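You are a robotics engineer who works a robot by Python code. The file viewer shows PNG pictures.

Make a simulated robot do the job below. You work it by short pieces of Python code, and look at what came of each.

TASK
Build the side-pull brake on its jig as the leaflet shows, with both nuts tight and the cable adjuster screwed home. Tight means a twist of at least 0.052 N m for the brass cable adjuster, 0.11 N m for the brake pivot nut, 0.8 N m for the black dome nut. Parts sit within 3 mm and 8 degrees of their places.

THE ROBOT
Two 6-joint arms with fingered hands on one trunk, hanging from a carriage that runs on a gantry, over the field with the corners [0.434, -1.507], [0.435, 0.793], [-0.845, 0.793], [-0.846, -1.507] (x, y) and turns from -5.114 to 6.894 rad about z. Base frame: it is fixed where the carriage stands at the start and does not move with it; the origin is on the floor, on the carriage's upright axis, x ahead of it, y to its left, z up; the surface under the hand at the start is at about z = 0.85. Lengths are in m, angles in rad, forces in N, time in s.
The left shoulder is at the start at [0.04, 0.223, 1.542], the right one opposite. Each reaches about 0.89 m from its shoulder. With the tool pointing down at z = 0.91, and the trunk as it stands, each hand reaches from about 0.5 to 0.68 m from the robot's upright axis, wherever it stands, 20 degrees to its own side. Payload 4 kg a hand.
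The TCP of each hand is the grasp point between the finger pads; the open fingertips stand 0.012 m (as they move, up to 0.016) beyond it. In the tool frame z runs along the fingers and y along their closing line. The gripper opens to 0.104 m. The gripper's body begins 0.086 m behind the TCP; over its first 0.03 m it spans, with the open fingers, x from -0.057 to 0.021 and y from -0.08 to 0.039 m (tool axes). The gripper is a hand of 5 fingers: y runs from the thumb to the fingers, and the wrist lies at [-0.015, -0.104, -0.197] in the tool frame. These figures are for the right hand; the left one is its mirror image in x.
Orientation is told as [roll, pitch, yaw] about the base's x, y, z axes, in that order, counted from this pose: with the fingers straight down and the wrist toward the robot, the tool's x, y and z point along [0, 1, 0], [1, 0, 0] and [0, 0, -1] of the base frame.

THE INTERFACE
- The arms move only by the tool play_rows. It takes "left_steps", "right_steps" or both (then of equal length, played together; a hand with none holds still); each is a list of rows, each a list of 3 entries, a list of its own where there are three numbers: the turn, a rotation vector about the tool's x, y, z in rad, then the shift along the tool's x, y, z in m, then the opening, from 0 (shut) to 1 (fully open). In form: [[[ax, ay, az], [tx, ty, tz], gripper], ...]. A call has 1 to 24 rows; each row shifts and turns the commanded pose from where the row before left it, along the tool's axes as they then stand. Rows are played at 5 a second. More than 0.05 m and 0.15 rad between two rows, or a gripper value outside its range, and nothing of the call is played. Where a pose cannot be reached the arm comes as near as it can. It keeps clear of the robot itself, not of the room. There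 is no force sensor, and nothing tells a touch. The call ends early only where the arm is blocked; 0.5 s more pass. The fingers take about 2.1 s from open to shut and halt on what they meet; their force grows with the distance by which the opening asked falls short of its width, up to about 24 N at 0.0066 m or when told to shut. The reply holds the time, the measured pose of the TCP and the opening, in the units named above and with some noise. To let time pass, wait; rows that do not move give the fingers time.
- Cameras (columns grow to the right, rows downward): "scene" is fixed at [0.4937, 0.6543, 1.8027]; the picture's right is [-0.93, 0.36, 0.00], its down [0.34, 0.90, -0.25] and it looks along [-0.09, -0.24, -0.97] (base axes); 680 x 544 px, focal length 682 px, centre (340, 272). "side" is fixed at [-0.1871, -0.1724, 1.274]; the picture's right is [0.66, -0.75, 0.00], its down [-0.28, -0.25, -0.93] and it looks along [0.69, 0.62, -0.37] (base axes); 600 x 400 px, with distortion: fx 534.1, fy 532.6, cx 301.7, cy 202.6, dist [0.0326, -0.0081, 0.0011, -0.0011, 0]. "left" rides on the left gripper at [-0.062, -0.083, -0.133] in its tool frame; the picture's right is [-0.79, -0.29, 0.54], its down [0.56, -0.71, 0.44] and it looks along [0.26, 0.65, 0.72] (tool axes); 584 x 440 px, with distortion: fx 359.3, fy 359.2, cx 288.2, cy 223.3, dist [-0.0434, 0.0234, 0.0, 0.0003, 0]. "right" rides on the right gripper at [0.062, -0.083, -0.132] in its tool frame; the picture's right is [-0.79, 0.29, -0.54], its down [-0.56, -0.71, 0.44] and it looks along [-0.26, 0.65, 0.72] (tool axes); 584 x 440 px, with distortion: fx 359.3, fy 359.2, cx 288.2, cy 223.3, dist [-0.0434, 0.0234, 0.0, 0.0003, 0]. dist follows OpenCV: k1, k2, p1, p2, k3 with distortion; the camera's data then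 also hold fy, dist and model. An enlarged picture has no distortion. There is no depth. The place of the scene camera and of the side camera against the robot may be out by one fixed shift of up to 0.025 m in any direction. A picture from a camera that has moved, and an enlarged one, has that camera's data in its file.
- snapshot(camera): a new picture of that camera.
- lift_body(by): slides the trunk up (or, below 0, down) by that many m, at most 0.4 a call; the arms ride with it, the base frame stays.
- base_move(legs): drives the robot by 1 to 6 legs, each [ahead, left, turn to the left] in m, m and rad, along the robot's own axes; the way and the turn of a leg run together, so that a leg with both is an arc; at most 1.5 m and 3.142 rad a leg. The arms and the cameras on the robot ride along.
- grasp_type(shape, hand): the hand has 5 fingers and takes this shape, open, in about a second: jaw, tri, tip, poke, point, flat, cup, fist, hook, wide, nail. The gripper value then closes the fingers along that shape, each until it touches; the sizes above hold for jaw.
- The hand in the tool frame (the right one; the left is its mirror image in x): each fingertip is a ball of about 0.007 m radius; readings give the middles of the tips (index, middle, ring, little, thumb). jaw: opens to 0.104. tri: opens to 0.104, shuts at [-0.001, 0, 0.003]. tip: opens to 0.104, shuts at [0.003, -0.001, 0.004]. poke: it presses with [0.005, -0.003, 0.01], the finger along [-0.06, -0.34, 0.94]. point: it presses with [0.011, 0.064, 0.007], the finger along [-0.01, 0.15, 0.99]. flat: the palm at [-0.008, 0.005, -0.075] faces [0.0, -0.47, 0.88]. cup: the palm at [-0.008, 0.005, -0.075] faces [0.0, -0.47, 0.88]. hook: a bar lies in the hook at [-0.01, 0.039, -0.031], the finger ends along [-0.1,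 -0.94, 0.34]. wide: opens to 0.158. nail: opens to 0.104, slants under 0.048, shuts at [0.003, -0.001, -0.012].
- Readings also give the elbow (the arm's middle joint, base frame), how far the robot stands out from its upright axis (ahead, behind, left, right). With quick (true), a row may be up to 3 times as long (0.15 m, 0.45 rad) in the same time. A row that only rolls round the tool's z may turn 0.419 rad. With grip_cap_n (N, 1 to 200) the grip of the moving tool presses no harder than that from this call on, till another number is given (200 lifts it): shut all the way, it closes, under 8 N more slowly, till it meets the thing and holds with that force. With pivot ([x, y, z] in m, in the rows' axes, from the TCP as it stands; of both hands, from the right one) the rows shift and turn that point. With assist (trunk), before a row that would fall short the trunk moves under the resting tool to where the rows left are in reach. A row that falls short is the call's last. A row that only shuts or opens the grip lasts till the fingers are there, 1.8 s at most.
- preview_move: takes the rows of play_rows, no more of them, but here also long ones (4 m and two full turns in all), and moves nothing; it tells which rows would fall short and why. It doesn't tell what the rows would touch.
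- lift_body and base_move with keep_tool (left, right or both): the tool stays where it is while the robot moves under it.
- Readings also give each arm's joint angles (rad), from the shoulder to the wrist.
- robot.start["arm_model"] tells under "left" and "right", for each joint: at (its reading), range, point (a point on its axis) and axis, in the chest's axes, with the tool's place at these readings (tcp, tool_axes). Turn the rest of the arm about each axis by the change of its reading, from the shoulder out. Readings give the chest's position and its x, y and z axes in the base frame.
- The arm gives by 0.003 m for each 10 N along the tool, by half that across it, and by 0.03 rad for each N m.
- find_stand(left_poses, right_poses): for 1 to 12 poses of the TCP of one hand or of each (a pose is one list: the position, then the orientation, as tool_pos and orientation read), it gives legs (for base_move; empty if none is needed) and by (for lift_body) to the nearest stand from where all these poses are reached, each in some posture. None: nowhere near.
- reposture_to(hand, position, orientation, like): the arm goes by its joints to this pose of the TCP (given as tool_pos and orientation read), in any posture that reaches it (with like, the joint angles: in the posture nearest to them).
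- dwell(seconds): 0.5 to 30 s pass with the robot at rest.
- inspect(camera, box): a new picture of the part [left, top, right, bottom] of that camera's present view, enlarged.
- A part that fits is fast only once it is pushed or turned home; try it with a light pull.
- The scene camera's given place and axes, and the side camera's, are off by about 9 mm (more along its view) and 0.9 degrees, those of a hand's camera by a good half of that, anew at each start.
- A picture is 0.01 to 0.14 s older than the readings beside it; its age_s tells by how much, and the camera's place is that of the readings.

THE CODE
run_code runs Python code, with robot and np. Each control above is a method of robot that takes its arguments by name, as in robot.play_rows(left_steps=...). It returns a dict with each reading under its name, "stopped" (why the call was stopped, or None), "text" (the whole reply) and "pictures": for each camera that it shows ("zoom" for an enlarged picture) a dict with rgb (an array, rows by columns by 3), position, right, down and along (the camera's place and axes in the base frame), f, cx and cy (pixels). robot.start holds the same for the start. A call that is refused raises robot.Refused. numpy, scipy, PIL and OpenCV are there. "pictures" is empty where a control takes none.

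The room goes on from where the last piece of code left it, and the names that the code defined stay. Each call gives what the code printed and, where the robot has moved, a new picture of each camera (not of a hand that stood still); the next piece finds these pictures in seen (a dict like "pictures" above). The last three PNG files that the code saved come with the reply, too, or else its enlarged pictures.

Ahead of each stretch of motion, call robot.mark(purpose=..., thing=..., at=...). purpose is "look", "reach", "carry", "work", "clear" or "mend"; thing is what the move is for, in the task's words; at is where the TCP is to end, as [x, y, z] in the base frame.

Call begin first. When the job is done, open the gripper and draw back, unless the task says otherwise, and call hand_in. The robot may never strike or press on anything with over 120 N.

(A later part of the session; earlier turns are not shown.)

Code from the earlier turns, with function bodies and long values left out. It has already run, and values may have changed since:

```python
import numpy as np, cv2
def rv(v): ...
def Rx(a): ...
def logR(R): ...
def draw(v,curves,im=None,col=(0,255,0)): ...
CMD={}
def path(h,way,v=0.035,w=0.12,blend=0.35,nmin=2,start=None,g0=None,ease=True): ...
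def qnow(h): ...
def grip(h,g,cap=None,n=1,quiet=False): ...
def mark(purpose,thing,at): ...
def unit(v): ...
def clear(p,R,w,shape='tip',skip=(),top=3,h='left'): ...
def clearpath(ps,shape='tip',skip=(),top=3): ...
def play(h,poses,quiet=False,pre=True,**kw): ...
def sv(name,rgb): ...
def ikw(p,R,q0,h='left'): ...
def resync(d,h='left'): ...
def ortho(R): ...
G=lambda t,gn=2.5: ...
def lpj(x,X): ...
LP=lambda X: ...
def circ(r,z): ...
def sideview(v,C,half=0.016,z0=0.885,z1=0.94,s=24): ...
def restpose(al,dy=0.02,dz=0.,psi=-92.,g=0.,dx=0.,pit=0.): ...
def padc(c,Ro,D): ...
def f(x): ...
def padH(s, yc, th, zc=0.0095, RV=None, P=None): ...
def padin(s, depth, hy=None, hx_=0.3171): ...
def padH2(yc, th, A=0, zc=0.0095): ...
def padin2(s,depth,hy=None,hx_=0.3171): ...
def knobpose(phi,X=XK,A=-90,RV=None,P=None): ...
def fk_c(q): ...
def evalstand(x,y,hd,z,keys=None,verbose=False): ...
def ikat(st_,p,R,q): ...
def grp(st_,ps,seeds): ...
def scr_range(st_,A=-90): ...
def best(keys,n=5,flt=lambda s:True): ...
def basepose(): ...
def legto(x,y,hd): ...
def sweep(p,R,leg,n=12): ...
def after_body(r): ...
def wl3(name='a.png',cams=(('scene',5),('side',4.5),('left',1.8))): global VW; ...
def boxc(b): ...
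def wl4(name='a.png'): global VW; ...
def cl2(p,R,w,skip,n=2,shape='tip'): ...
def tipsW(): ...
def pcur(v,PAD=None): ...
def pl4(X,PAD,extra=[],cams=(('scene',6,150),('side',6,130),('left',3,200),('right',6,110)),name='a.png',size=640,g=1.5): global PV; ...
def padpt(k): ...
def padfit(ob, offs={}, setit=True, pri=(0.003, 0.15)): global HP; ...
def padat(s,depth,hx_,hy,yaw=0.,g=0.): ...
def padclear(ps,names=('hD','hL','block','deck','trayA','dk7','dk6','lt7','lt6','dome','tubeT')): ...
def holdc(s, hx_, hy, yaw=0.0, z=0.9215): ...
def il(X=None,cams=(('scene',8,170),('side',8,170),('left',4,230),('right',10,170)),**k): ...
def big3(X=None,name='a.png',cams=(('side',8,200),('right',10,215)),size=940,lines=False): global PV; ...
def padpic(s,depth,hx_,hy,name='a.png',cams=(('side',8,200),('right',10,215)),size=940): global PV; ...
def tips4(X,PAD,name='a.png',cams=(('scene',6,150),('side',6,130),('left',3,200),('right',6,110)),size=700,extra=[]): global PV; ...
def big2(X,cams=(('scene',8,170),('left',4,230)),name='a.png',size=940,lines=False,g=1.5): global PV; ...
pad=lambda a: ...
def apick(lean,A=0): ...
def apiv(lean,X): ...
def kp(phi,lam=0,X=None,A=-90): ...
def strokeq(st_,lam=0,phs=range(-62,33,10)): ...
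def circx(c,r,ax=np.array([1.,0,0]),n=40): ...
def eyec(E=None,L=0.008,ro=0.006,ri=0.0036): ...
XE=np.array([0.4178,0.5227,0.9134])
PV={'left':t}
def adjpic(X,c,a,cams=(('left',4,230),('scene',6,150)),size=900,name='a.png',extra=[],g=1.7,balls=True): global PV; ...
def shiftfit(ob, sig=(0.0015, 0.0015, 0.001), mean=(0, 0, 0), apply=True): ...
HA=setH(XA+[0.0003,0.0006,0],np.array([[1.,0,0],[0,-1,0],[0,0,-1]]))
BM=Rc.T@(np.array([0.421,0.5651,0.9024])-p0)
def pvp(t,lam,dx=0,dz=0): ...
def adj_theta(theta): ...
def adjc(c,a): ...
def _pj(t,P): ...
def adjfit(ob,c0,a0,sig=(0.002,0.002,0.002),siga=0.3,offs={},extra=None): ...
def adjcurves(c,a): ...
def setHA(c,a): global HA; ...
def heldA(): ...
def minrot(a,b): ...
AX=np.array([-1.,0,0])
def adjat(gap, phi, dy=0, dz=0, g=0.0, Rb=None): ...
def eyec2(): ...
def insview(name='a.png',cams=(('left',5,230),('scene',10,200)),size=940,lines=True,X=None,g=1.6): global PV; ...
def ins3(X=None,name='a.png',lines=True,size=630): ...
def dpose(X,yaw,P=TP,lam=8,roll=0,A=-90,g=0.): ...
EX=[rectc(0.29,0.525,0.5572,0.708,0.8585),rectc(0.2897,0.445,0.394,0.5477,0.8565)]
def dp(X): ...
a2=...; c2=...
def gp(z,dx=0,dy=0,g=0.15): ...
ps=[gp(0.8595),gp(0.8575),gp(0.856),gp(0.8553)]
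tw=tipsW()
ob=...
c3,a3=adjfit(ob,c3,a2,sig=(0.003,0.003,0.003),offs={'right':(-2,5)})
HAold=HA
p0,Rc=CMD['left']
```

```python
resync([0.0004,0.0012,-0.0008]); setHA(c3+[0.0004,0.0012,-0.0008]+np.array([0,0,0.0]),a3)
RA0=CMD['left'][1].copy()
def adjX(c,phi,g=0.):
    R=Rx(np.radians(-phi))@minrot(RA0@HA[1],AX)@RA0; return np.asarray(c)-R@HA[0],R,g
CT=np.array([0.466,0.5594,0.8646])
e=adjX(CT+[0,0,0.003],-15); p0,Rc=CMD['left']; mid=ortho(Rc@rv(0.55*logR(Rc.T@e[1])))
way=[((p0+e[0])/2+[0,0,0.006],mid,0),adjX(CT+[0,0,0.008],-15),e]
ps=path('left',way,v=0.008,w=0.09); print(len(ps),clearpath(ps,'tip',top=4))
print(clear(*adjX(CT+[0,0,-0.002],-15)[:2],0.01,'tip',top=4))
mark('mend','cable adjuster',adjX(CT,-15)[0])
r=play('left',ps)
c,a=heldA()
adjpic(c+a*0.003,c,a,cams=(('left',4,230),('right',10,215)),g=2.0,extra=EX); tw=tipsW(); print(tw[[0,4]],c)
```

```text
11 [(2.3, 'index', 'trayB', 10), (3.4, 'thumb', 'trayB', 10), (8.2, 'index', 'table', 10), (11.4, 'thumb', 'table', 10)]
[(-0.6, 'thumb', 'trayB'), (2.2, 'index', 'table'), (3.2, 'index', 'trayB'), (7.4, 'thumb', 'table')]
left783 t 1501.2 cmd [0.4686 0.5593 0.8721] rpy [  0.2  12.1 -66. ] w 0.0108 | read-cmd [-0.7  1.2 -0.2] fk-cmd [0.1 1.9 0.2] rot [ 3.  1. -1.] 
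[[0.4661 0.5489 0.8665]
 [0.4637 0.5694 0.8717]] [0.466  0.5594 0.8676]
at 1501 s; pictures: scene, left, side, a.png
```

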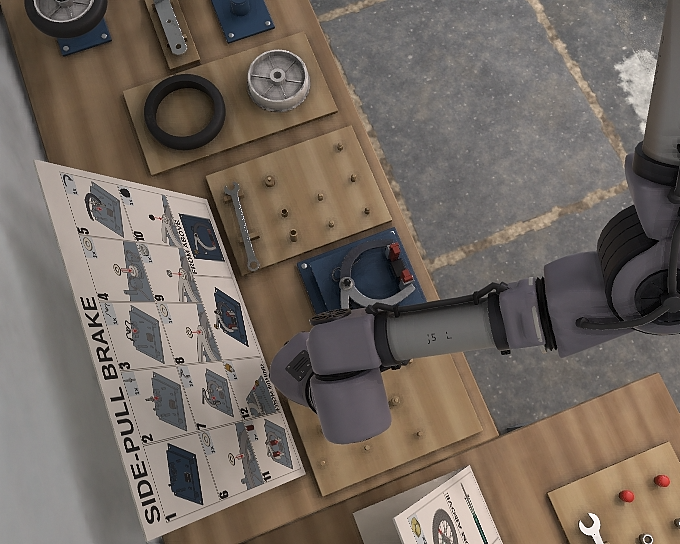

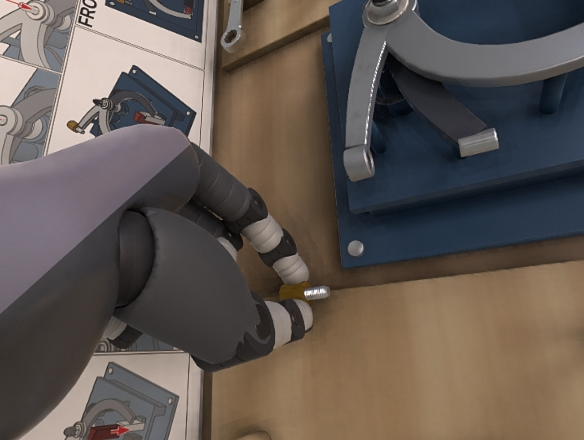

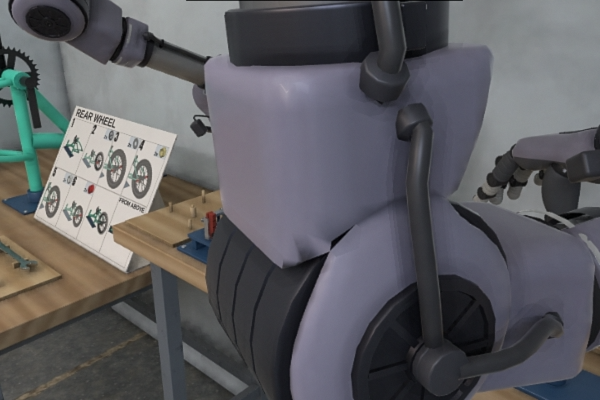

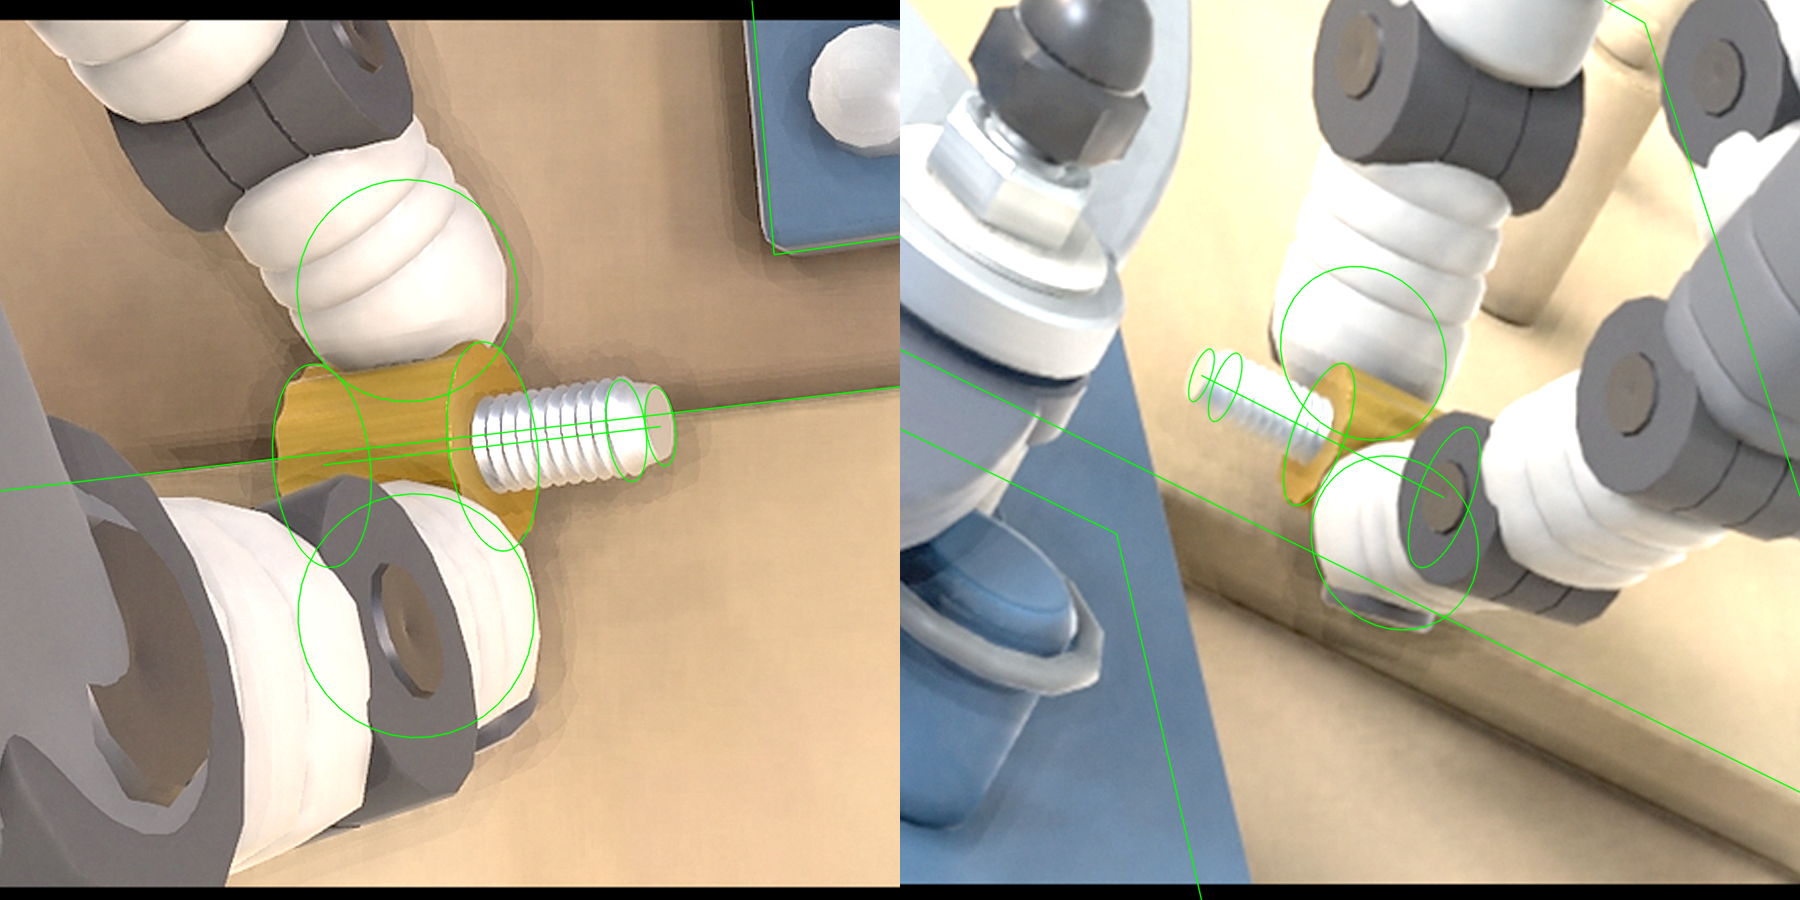

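```python
ps=[adjX(CT+[0,0,z],-15) for z in (0.0015,0.0,-0.001,-0.002,-0.003,-0.0033)]
r=play('left',ps,grip_cap_n=3.5)
adjpic(CT+AX*0.003,CT,AX,cams=(('left',4,230),('right',10,215)),g=1.8,extra=EX); tw=tipsW(); print(tw[[0,4]])
```

```text
left784 t 1502.5 cmd [0.4686 0.5593 0.8658] rpy [  0.2  12.3 -66.2] w 0.0101 | read-cmd [0.  0.3 3.1] fk-cmd [0.1 1.6 2.2] rot [ 5.  2. -5.] 
[[0.4663 0.5482 0.8606]
 [0.4616 0.5692 0.8646]]
at 1503 s; pictures: scene, left, side, a.png
```

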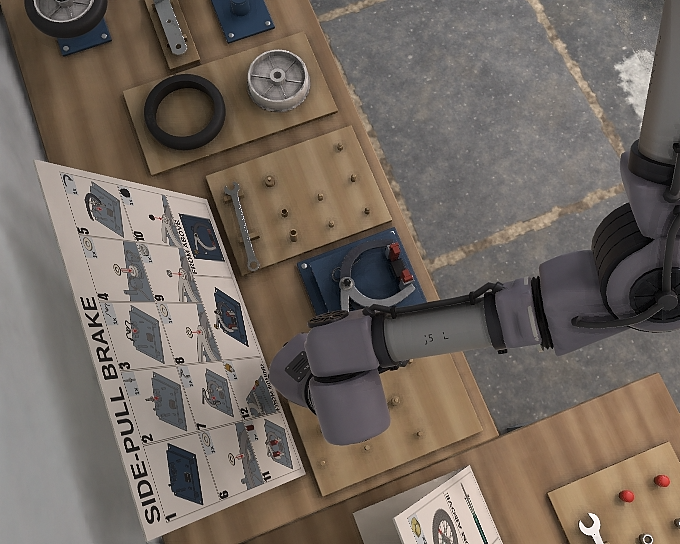

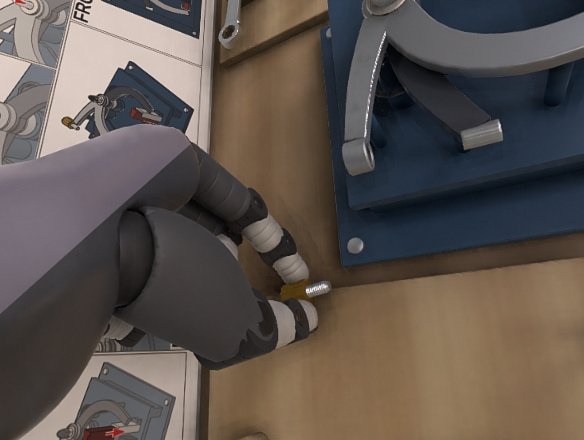

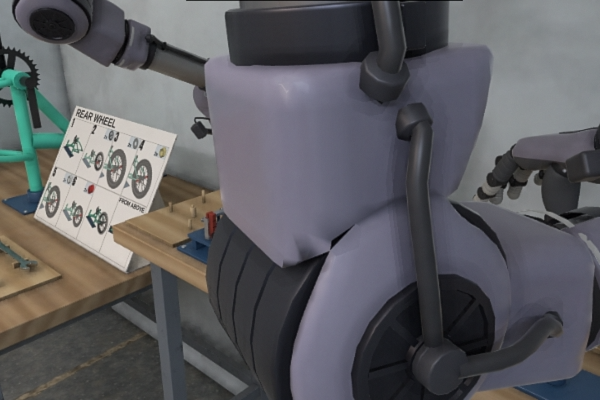

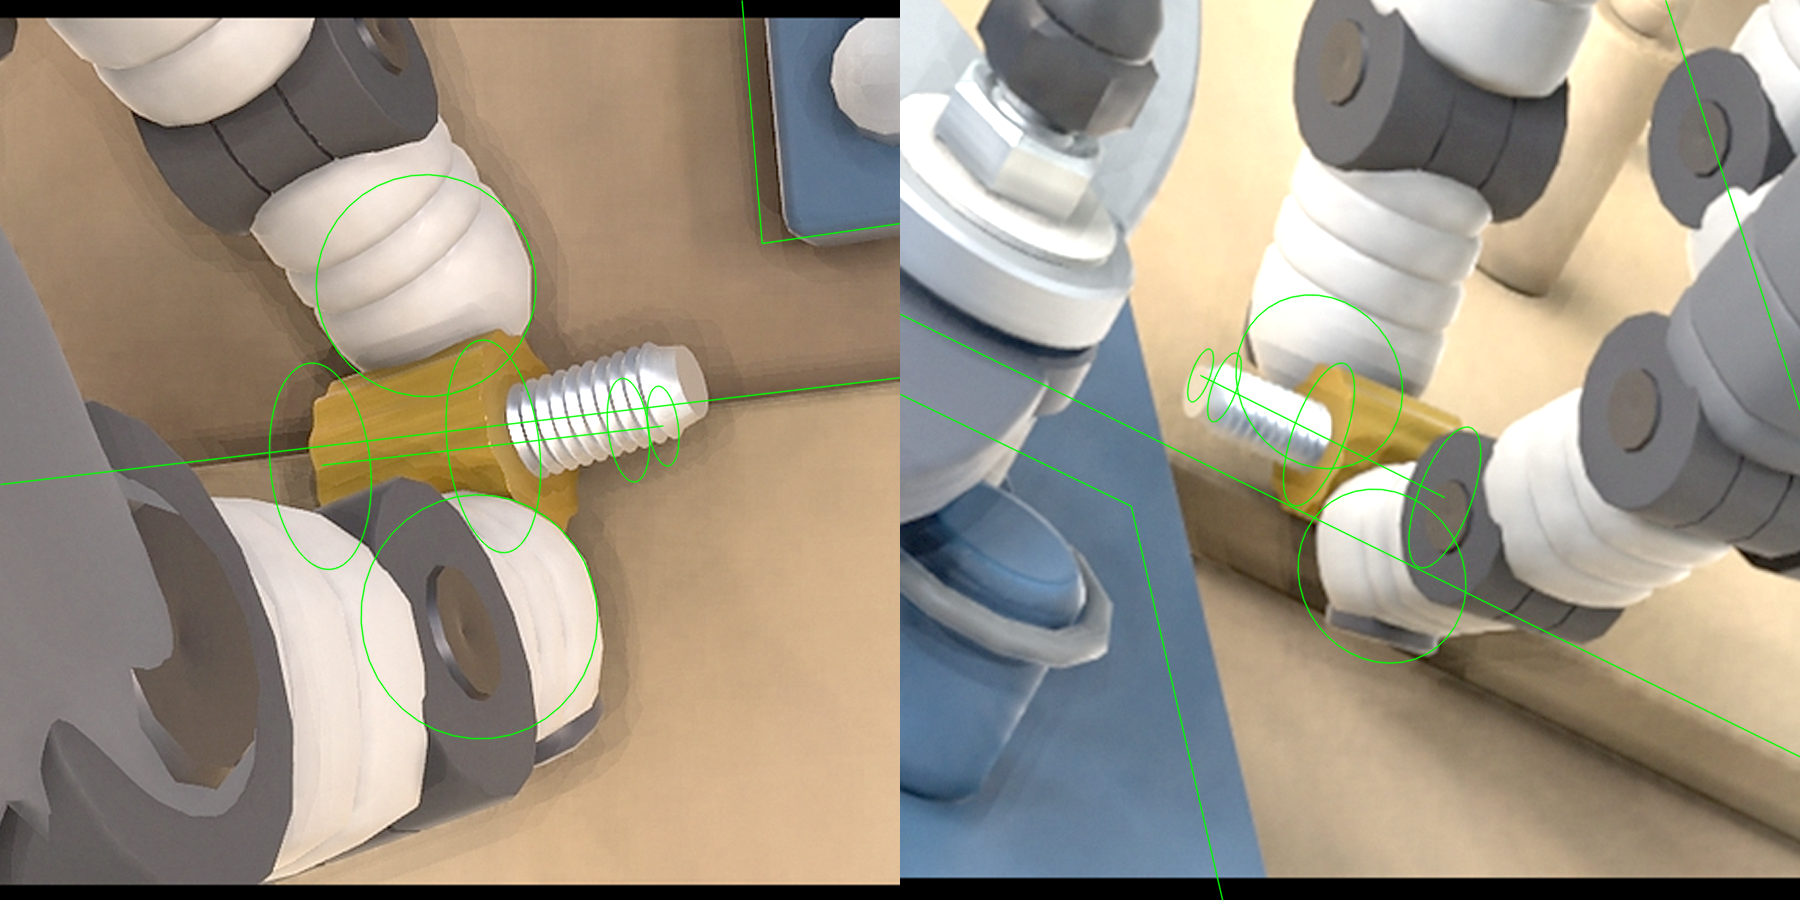

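```python
e=adjX(CT+[0,0,-0.0033],-15)
r=play('left',[e,e,e],grip_cap_n=1.2)
adjpic(CT+AX*0.003,CT,AX,cams=(('left',4,230),('right',10,215)),g=1.8,extra=EX); tw=tipsW(); print(tw[[0,4]])
```

```text
left785 t 1503.6 cmd [0.4686 0.5593 0.8658] rpy [  0.2  12.3 -66.2] w 0.0108 | read-cmd [-0.7  0.2  1. ] fk-cmd [-0.8  1.9  0.6] rot [ 5.  2. -5.] 
[[0.4677 0.5466 0.8596]
 [0.462  0.5702 0.8655]]
at 1504 s; pictures: scene, side, a.png
```

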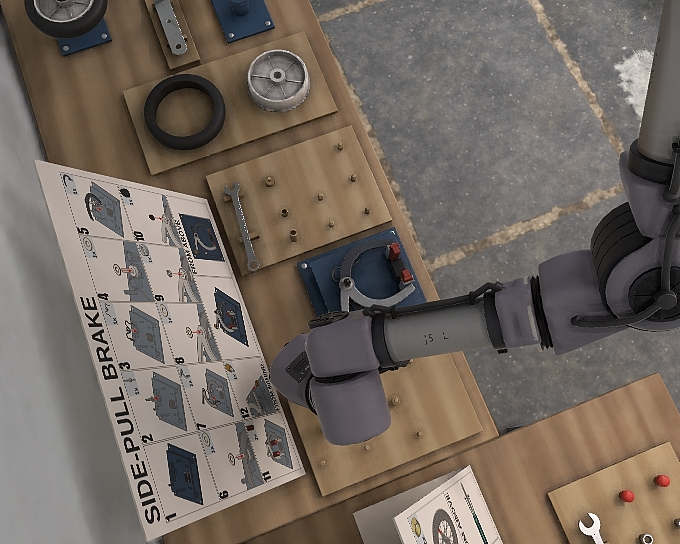

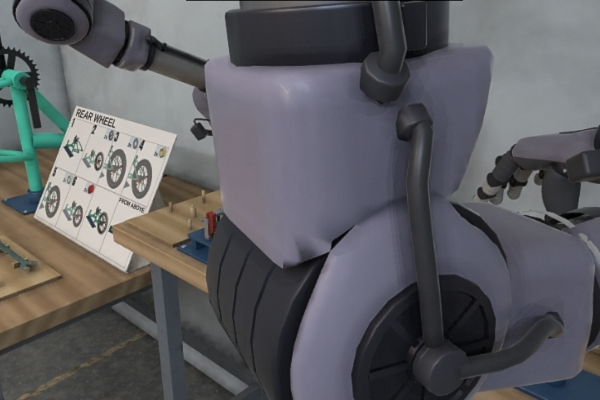

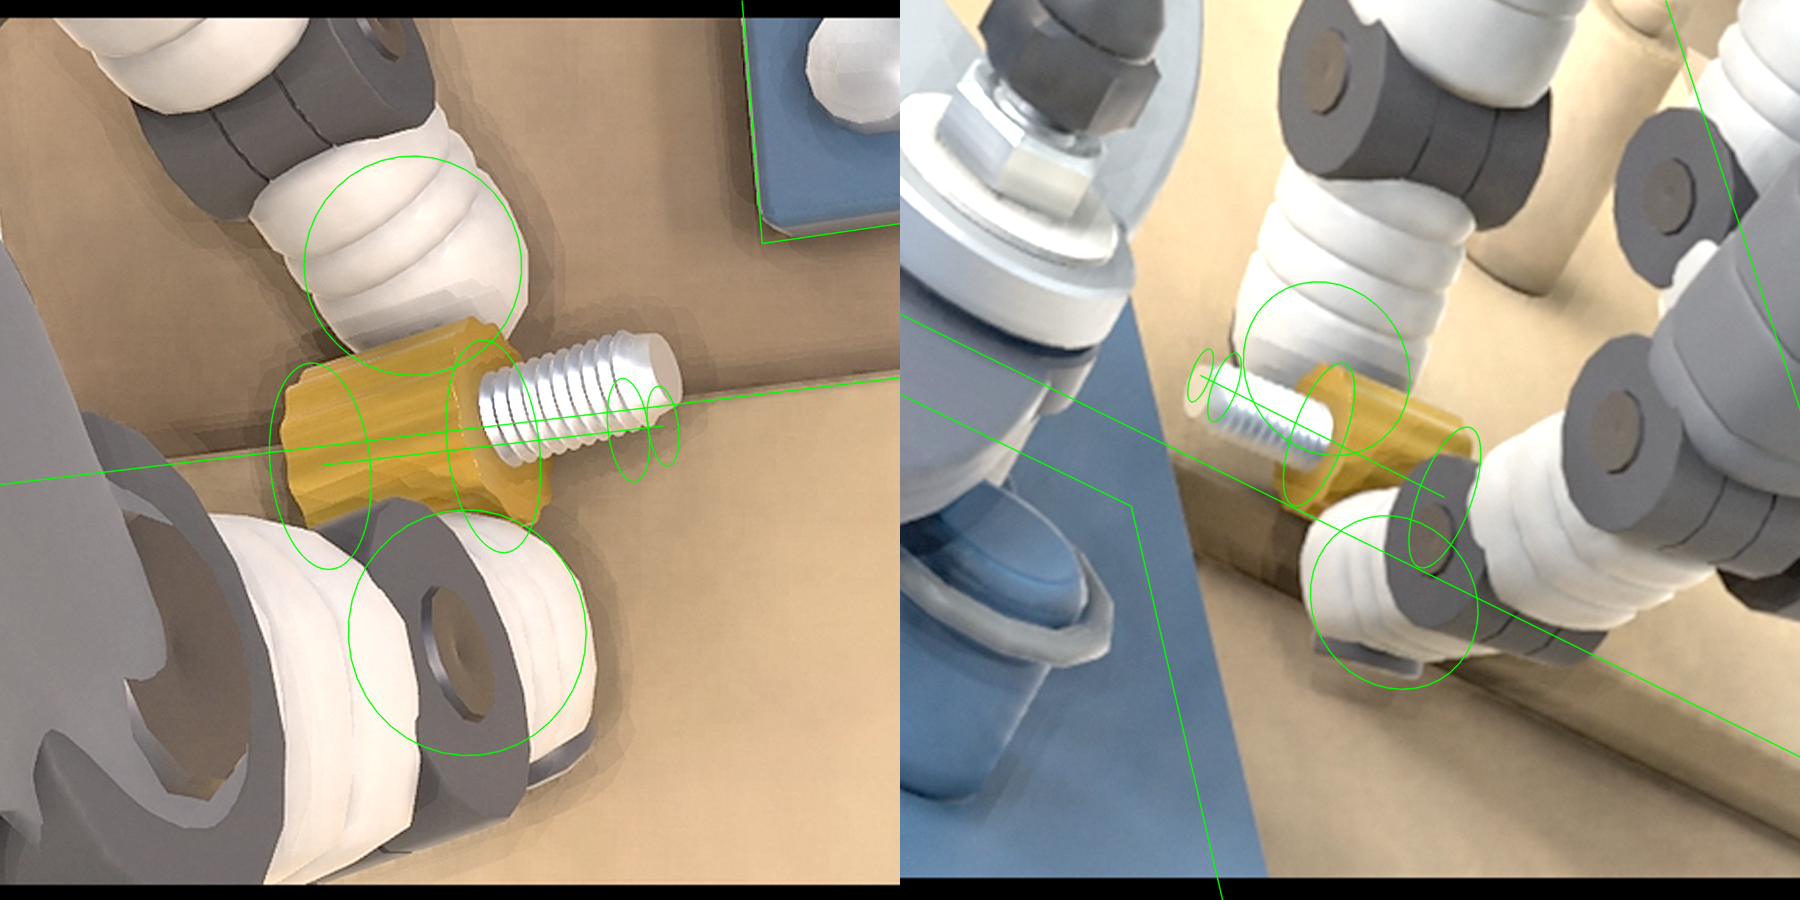

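```python
e=adjX(CT+[0,0,-0.003],-15)
ps=[e,e,e,e]+[adjX(CT+[0,0,z],-15) for z in (-0.001,0.003,0.009,0.014)]
mark('carry','cable adjuster',adjat(0.008,-55)[0])
r=play('left',ps,grip_cap_n=9)
c=CT+[0,0,0.0165]
adjpic(c+AX*0.003,c,AX,cams=(('left',4,230),('right',10,215)),g=1.6,extra=EX); tw=tipsW(); print(tw[[0,4]])
```

```text
left786 t 1505.8 cmd [0.4686 0.5593 0.8831] rpy [  0.2  12.3 -66.2] w 0.0129 | read-cmd [0.6 0.6 0.3] fk-cmd [0.6 1.7 0.6] rot [ 5.  2. -5.] 
[[0.4676 0.5476 0.8771]
 [0.4638 0.5695 0.8827]]
at 1506 s; pictures: scene, left, side, a.png
```

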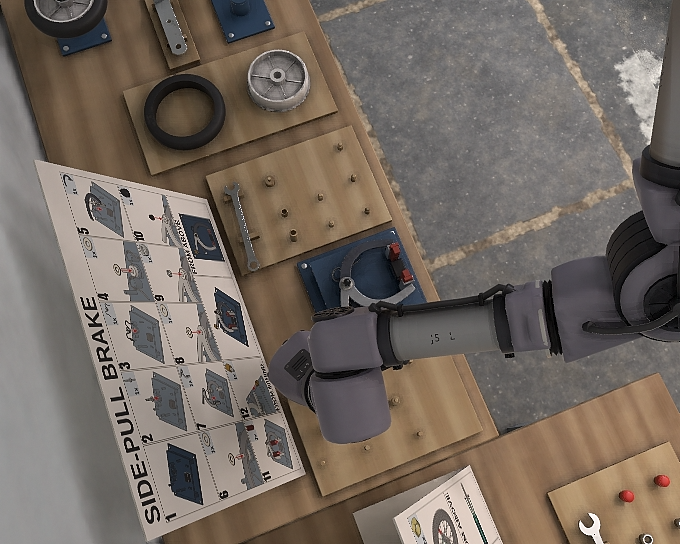

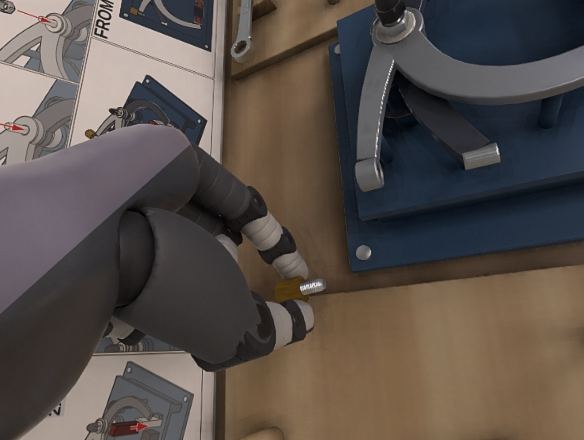

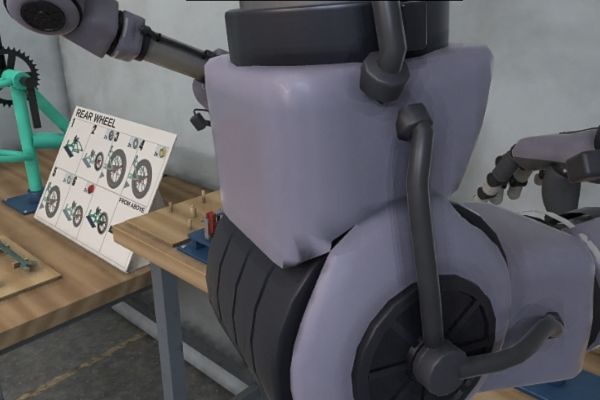

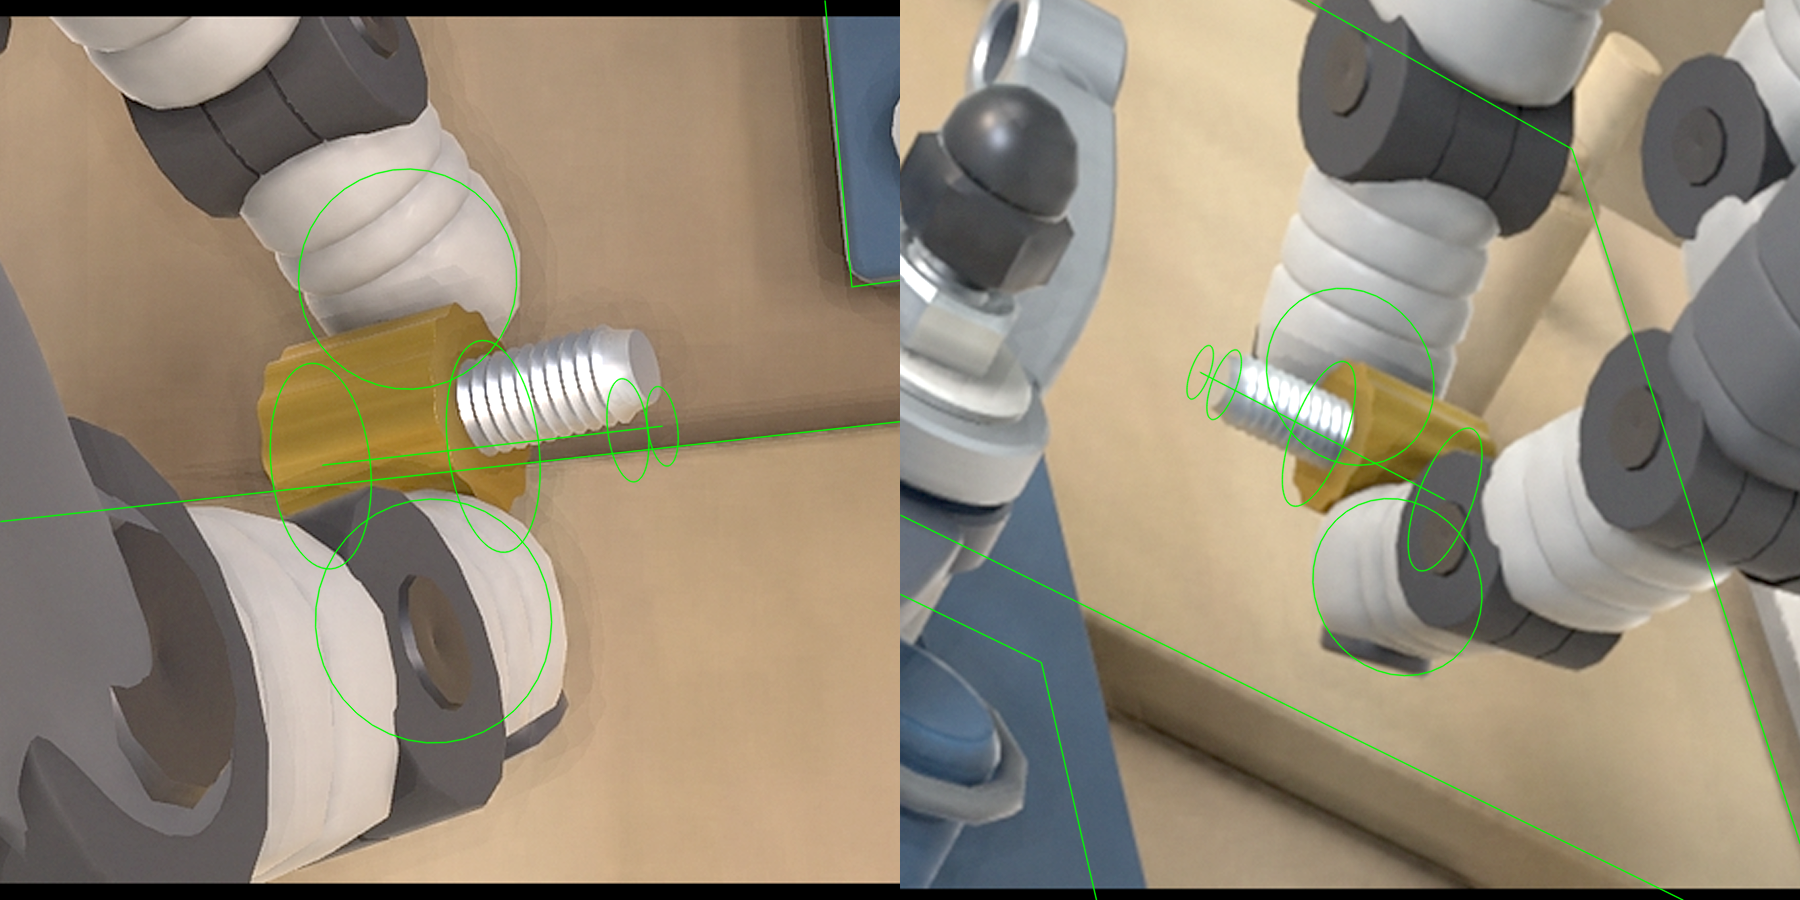

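```python
ob={'left':{'rear':[(258,405),(263,460),(268,362),(283,349),(283,510)],'front':[(455,303),(480,316),(500,342),(527,470),(513,511),(433,340),(434,400),(443,445)],'k':[(370,325)],'s':[(475,358),(540,338),(603,325),(492,456),(560,438),(622,421)],'tip':[(640,330),(658,360),(655,398)],'root':[(457,400),(463,430)]},
'right':{'s':[(345,357),(390,377),(440,400),(335,425),(380,447),(425,466)],'tip':[(335,357),(313,400)],'front':[(455,362),(395,480),(400,505)],'k':[(480,370),(540,398),(580,420)],'rear':[(593,440)]}}
c3,a3=adjfit(ob,c,unit(np.array([-1,-0.15,0])),sig=(0.003,0.003,0.003),offs={'right':0.3})
setHA(c3,a3); p0,Rc=CMD['left']; print('in hand now',(HA[0]*1e3).round(1),HA[1].round(3))
tw=tipsW(); print('balls-c',(((tw[0]+tw[4])/2-c3)*1e3).round(1))
sv('a.png',np.hstack([draw(G(PV[k],1.6),adjc(c3,a3)) for k in PV]))
RA0=Rx(np.radians(-15))@Rc
e=adjat(0.006,-55); m_=adjat(0.016,-35,dy=0.012,dz=-0.004)
ps=path('left',[m_,e],v=0.012,w=0.1); print(len(ps),clearpath(ps,'tip',top=5))
for gp_ in (0,-0.003,-0.007,-0.011): print(gp_,[clear(*adjat(gp_,ph)[:2],0.012,'tip',top=2) for ph in (-55,-30,0,25)])
q=qnow('left')
for ph in (-55,-35,-15,5,25): q=ikw(*adjat(0,ph)[:2],q); print(ph,q.round(2))
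```

```text
res [-0.1 -0.1  0.   0.1 -0.2  0.  -0.1 -0.1 -0.1  0.2 -0.2 -0.2  0.   0.1 -0.2  0.  -0.1  0.  -0.1 -0.2 -0.1 -0.  -0.3 -0.   0.1 -0.3 -0.4 -0.3 -0.2 -0.2 -0.2
  0.4 -0.4 -0.2 -0.2  0.3  0.1  0.2  0.1 -0. ] c [0.4661 0.5579 0.8823] a [-0.994 -0.11   0.015] shift [ 0.1 -1.5  1.2] [ 0.1 -0.1]
in hand now [-2.8  0.4  0.7] [-0.953 -0.301  0.046]
balls-c [-0.4  0.6 -2.4]
10 [(12.1, 'index', 'eye', 9), (12.2, 'index', 'lev', 9), (13.5, 'thumb', 'eye', 9), (14.7, 'index', 'trayB', 0), (16.0, 'thumb', 'lev', 9)]
0 [[(9.2, 'thumb', 'eye'), (9.9, 'index', 'lev')], [(9.2, 'index', 'lev'), (9.2, 'thumb', 'eye')], [(9.2, 'index', 'lev'), (9.2, 'thumb', 'eye')], [(9.2, 'thumb', 'eye'), (9.8, 'index', 'lev')]]
-0.003 [[(7.0, 'thumb', 'eye'), (7.3, 'index', 'lev')], [(6.6, 'index', 'lev'), (7.0, 'thumb', 'eye')], [(6.4, 'index', 'lev'), (7.0, 'thumb', 'eye')], [(7.0, 'thumb', 'eye'), (7.1, 'index', 'lev')]]
-0.007 [[(4.0, 'index', 'lev'), (4.2, 'thumb', 'eye')], [(3.2, 'index', 'lev'), (4.2, 'thumb', 'eye')], [(2.8, 'index', 'lev'), (4.2, 'thumb', 'eye')], [(3.6, 'index', 'lev'), (4.2, 'thumb', 'eye')]]
-0.011 [[(1.2, 'index', 'lev'), (2.0, 'thumb', 'eye')], [(-0.0, 'index', 'lev'), (2.0, 'thumb', 'eye')], [(-0.9, 'index', 'lev'), (2.0, 'thumb', 'eye')], [(0.2, 'index', 'lev'), (2.0, 'thumb', 'eye')]]
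-55 [-0.23  0.29  1.67 -0.04 -1.42 -0.86]
-35 [-0.36  0.57  1.79  0.52 -1.23 -0.78]
-15 [-0.47  0.83  1.73  1.14 -0.9  -0.94]
5 [-0.42  0.92  1.45  1.89 -0.9  -1.49]
25 [-0.16  0.82  0.91  2.21 -1.35 -1.89]
at 1506 s; pictures: a.png
```

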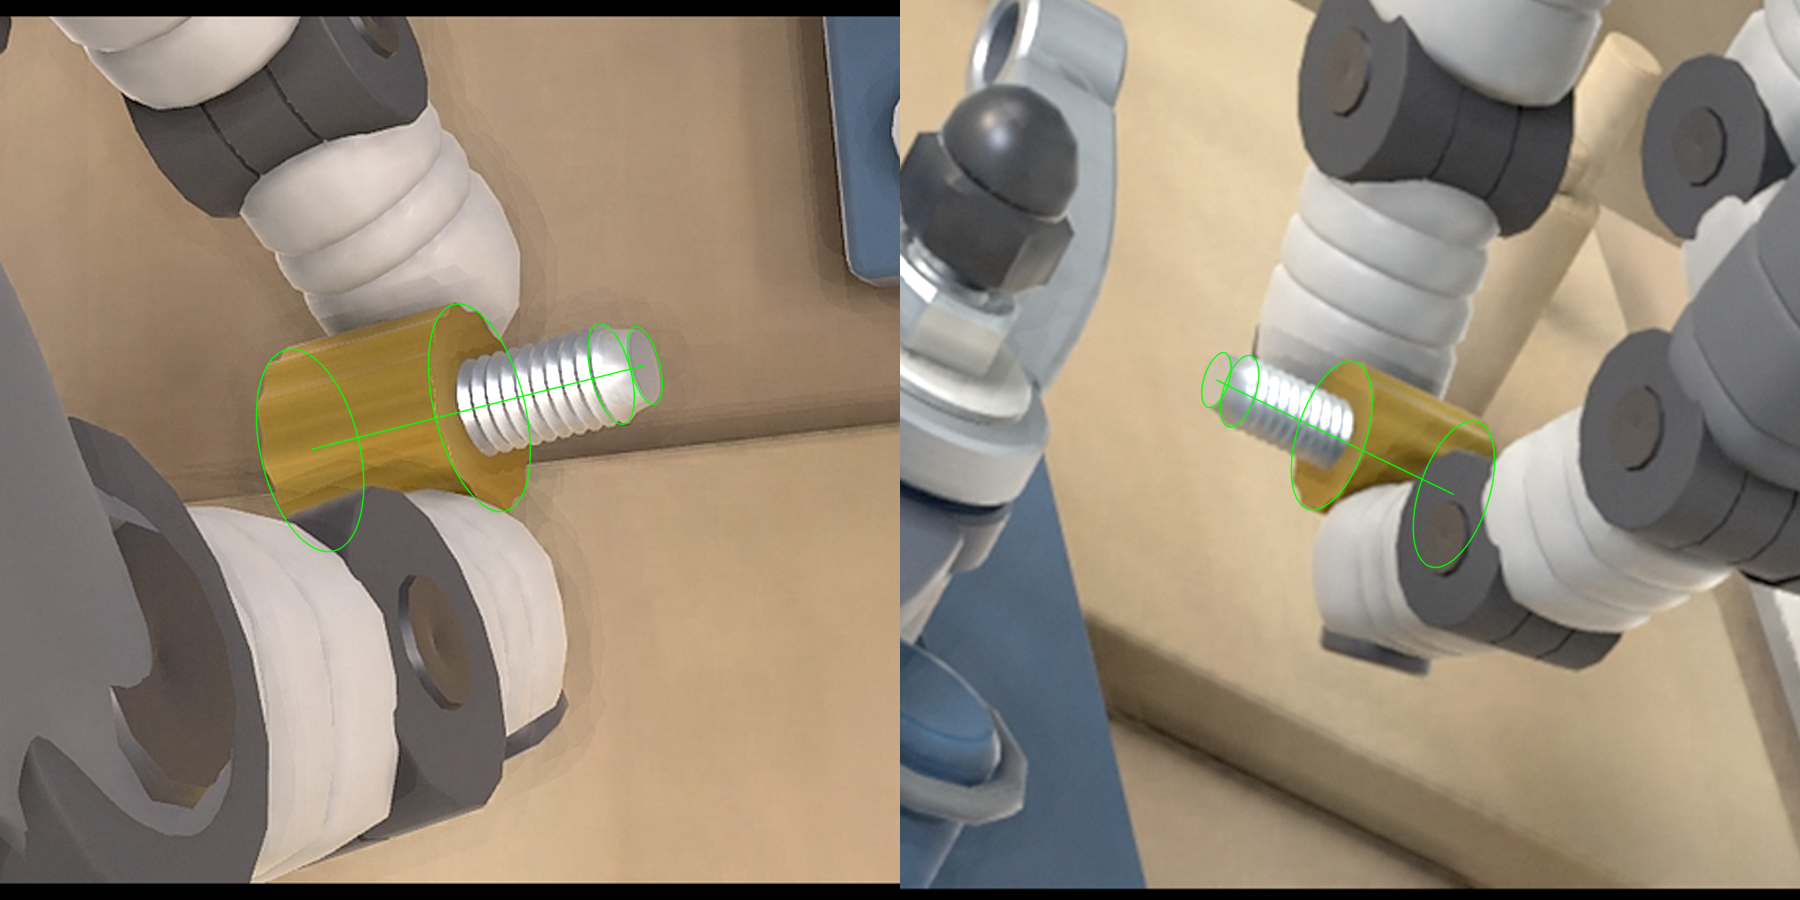

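```python
mark('carry','cable adjuster',adjat(0.0,-55)[0])
r=play('left',ps)
insview(X=XE+[0.010,0,0],cams=(('left',4,200),('scene',10,190)))
insview(X=XE+[0.010,0,0],cams=(('right',12,190),),name='b.png',size=800)
```

```text
left787 t 1508.3 cmd [0.4434 0.523  0.9148] rpy [ 18.5  49.  -62.6] w 0.011 | read-cmd [-1.8 -0.3  0.4] fk-cmd [-0.1  1.7  0.2] rot [ 1. -0.  1.]
at 1508 s; pictures: scene, left, side, a.png, b.png
```

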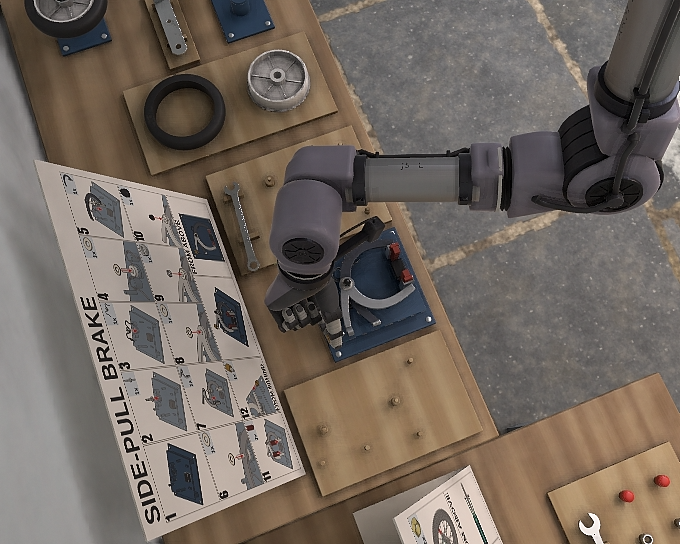

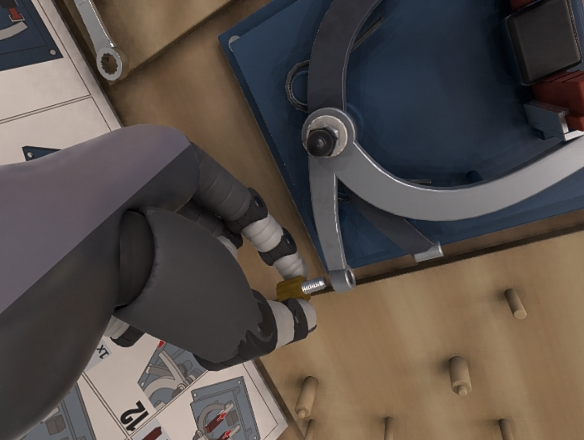

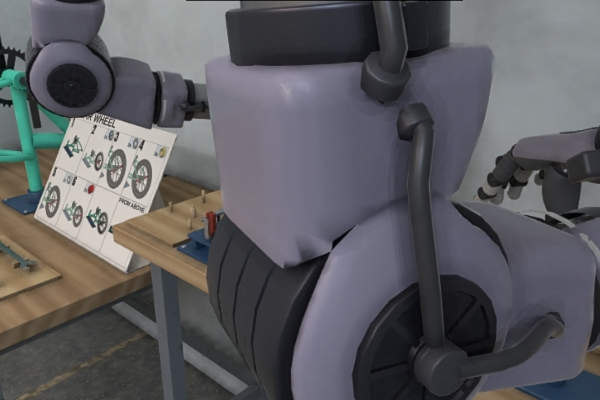

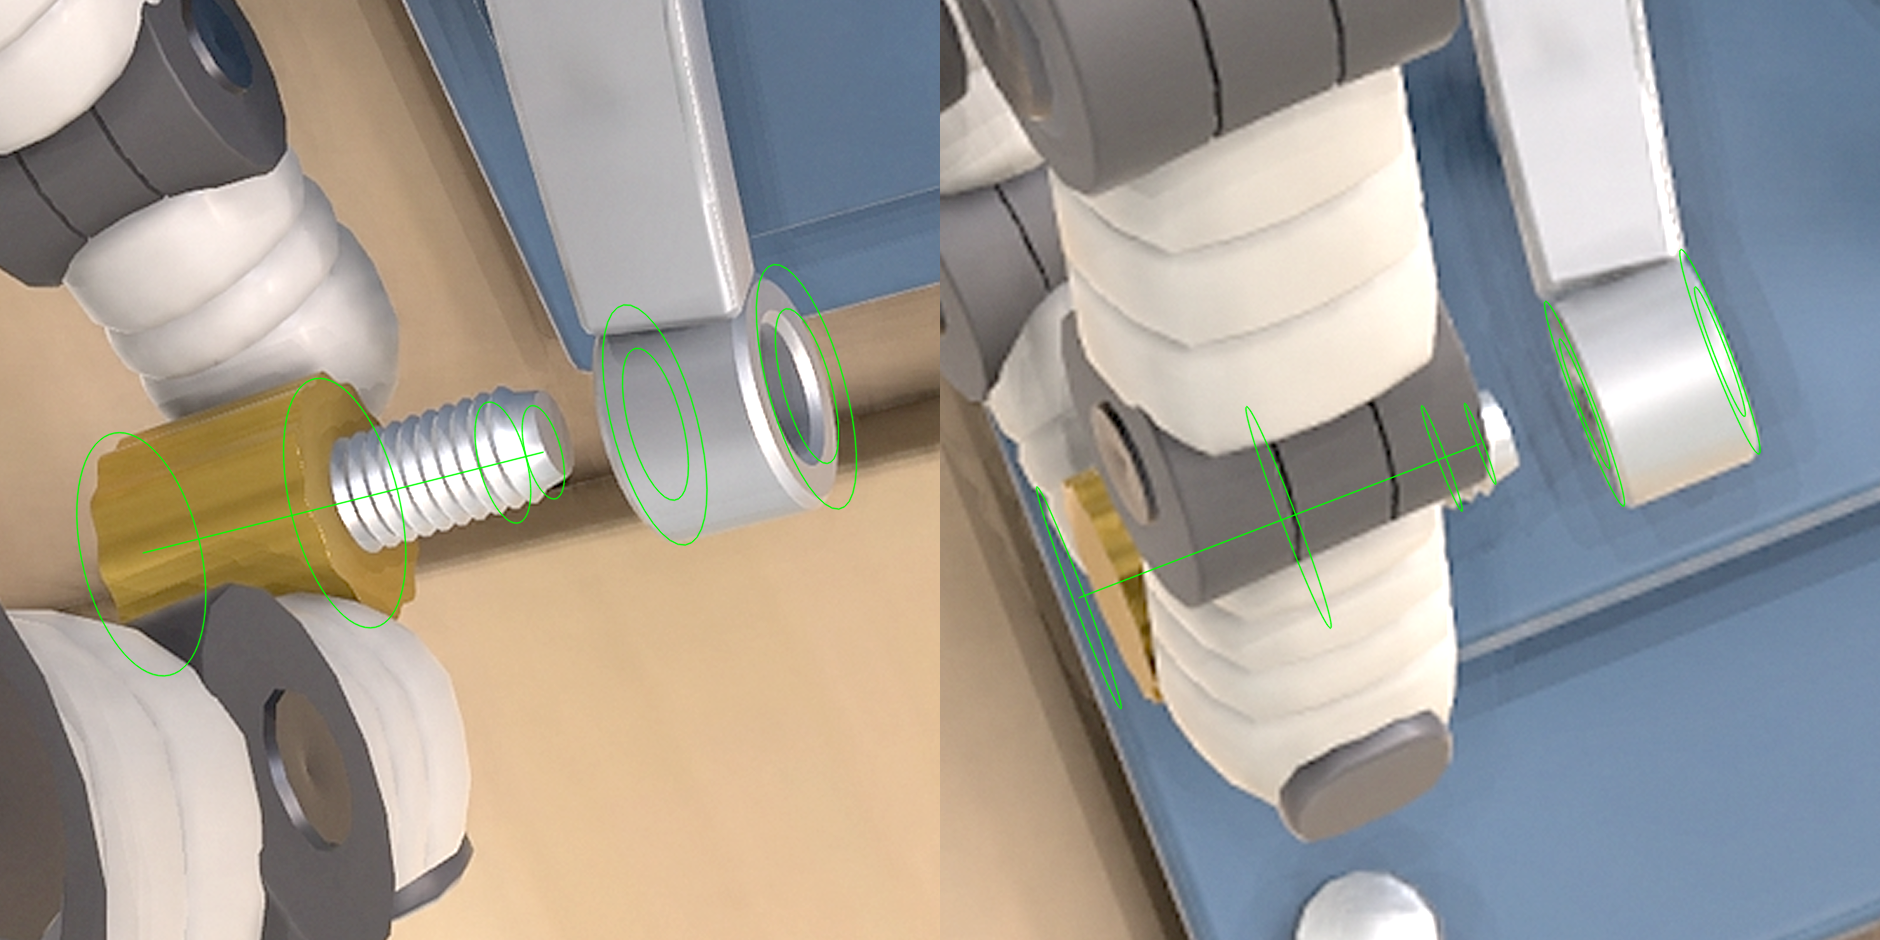

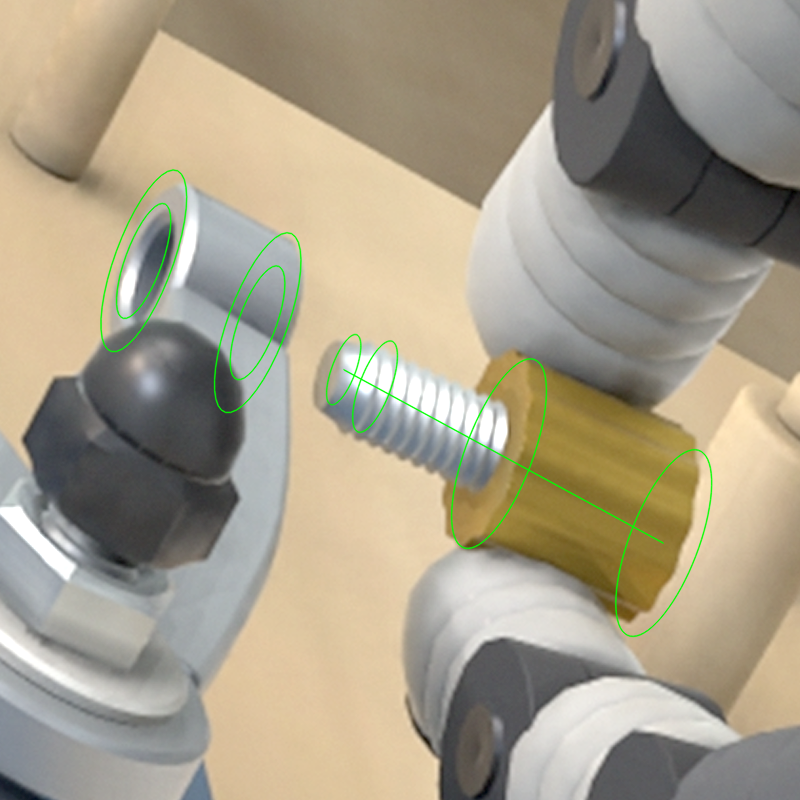

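```python
PVr=PV['right']; insview(X=XE+[0.010,0,0],cams=(('left',4,200),('scene',10,190)),name='c.png'); PV['right']=PVr
ob={'left':{'rear':[(90,510),(97,560),(98,455),(120,440),(120,620)],'front':[(323,372),(352,385),(385,425),(418,560),(400,613),(297,420),(300,480),(315,530)],'k':[(220,405)],'s':[(350,437),(430,410),(503,387),(375,552),(455,530),(525,506)],'tip':[(548,391),(572,435),(566,478)],'root':[(330,470),(340,520)]},
'scene':{'tip':[(552,392),(579,455)],'s':[(555,492)],'rear':[(126,486),(213,700),(150,580)],'k':[(160,473)]},
'right':{'s':[(355,340),(420,368),(485,397),(340,425),(400,457),(465,490)],'tip':[(330,347),(314,390)],'front':[(520,350),(445,500),(457,540)],'k':[(600,380),(680,420),(560,580),(620,618)],'rear':[(697,450),(690,530),(655,600)]}}
c,a=heldA(); c3,a3=adjfit(ob,c,a,sig=(0.003,0.003,0.003),offs={'right':(5,7),'left':(-12,0)})
print('tip-eye',((c3+a3*0.017-XE)*1e3).round(2),'angles y,z',np.degrees(a3[1:]).round(1))
setHA(c3,a3); RA0=Rx(np.radians(-55))@CMD['left'][1]
ps=path('left',[adjat(0.001,-55)],v=0.003,w=0.04)
r=play('left',ps)
ins3(X=XE+[0.004,0,0]); ims=[draw(G(PV[k],1.6),[]) for k in PV]; sv('b.png',np.hstack(ims))
```

```text
res [-0.2 -0.2  0.1  0.2 -0.3  0.2  0.2  0.3  0.  -0.2 -0.1  0.   0.   0.2 -0.1 -0.1 -0.  -0.2 -0.  -0.1 -0.1 -0.   0.  -0.1  0.   0.   0.   0.3 -0.2 -0.  -0.1
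 -0.4 -0.1 -0.3 -0.3 -0.3 -0.1  0.1 -0.4 -0.2  0.1 -0.2 -0.2  0.4  0.2 -0.5  0.2 -0.   0.1 -0. ] c [0.4393 0.5229 0.9141] a [-0.997 -0.04  -0.061] shift [-1.5  0.2  0.7] []
tip-eye [ 4.52 -0.53 -0.31] angles y,z [-2.3 -3.5]
left788 t 1509.6 cmd [0.4399 0.5227 0.9138] rpy [ 13.3  50.6 -68.9] w 0.0098 | read-cmd [-0.5  1.7  0.3] fk-cmd [0.6 2.3 0.6] rot [3. 4. 1.]
at 1510 s; pictures: scene, left, side, c.png, a.png, b.png
```

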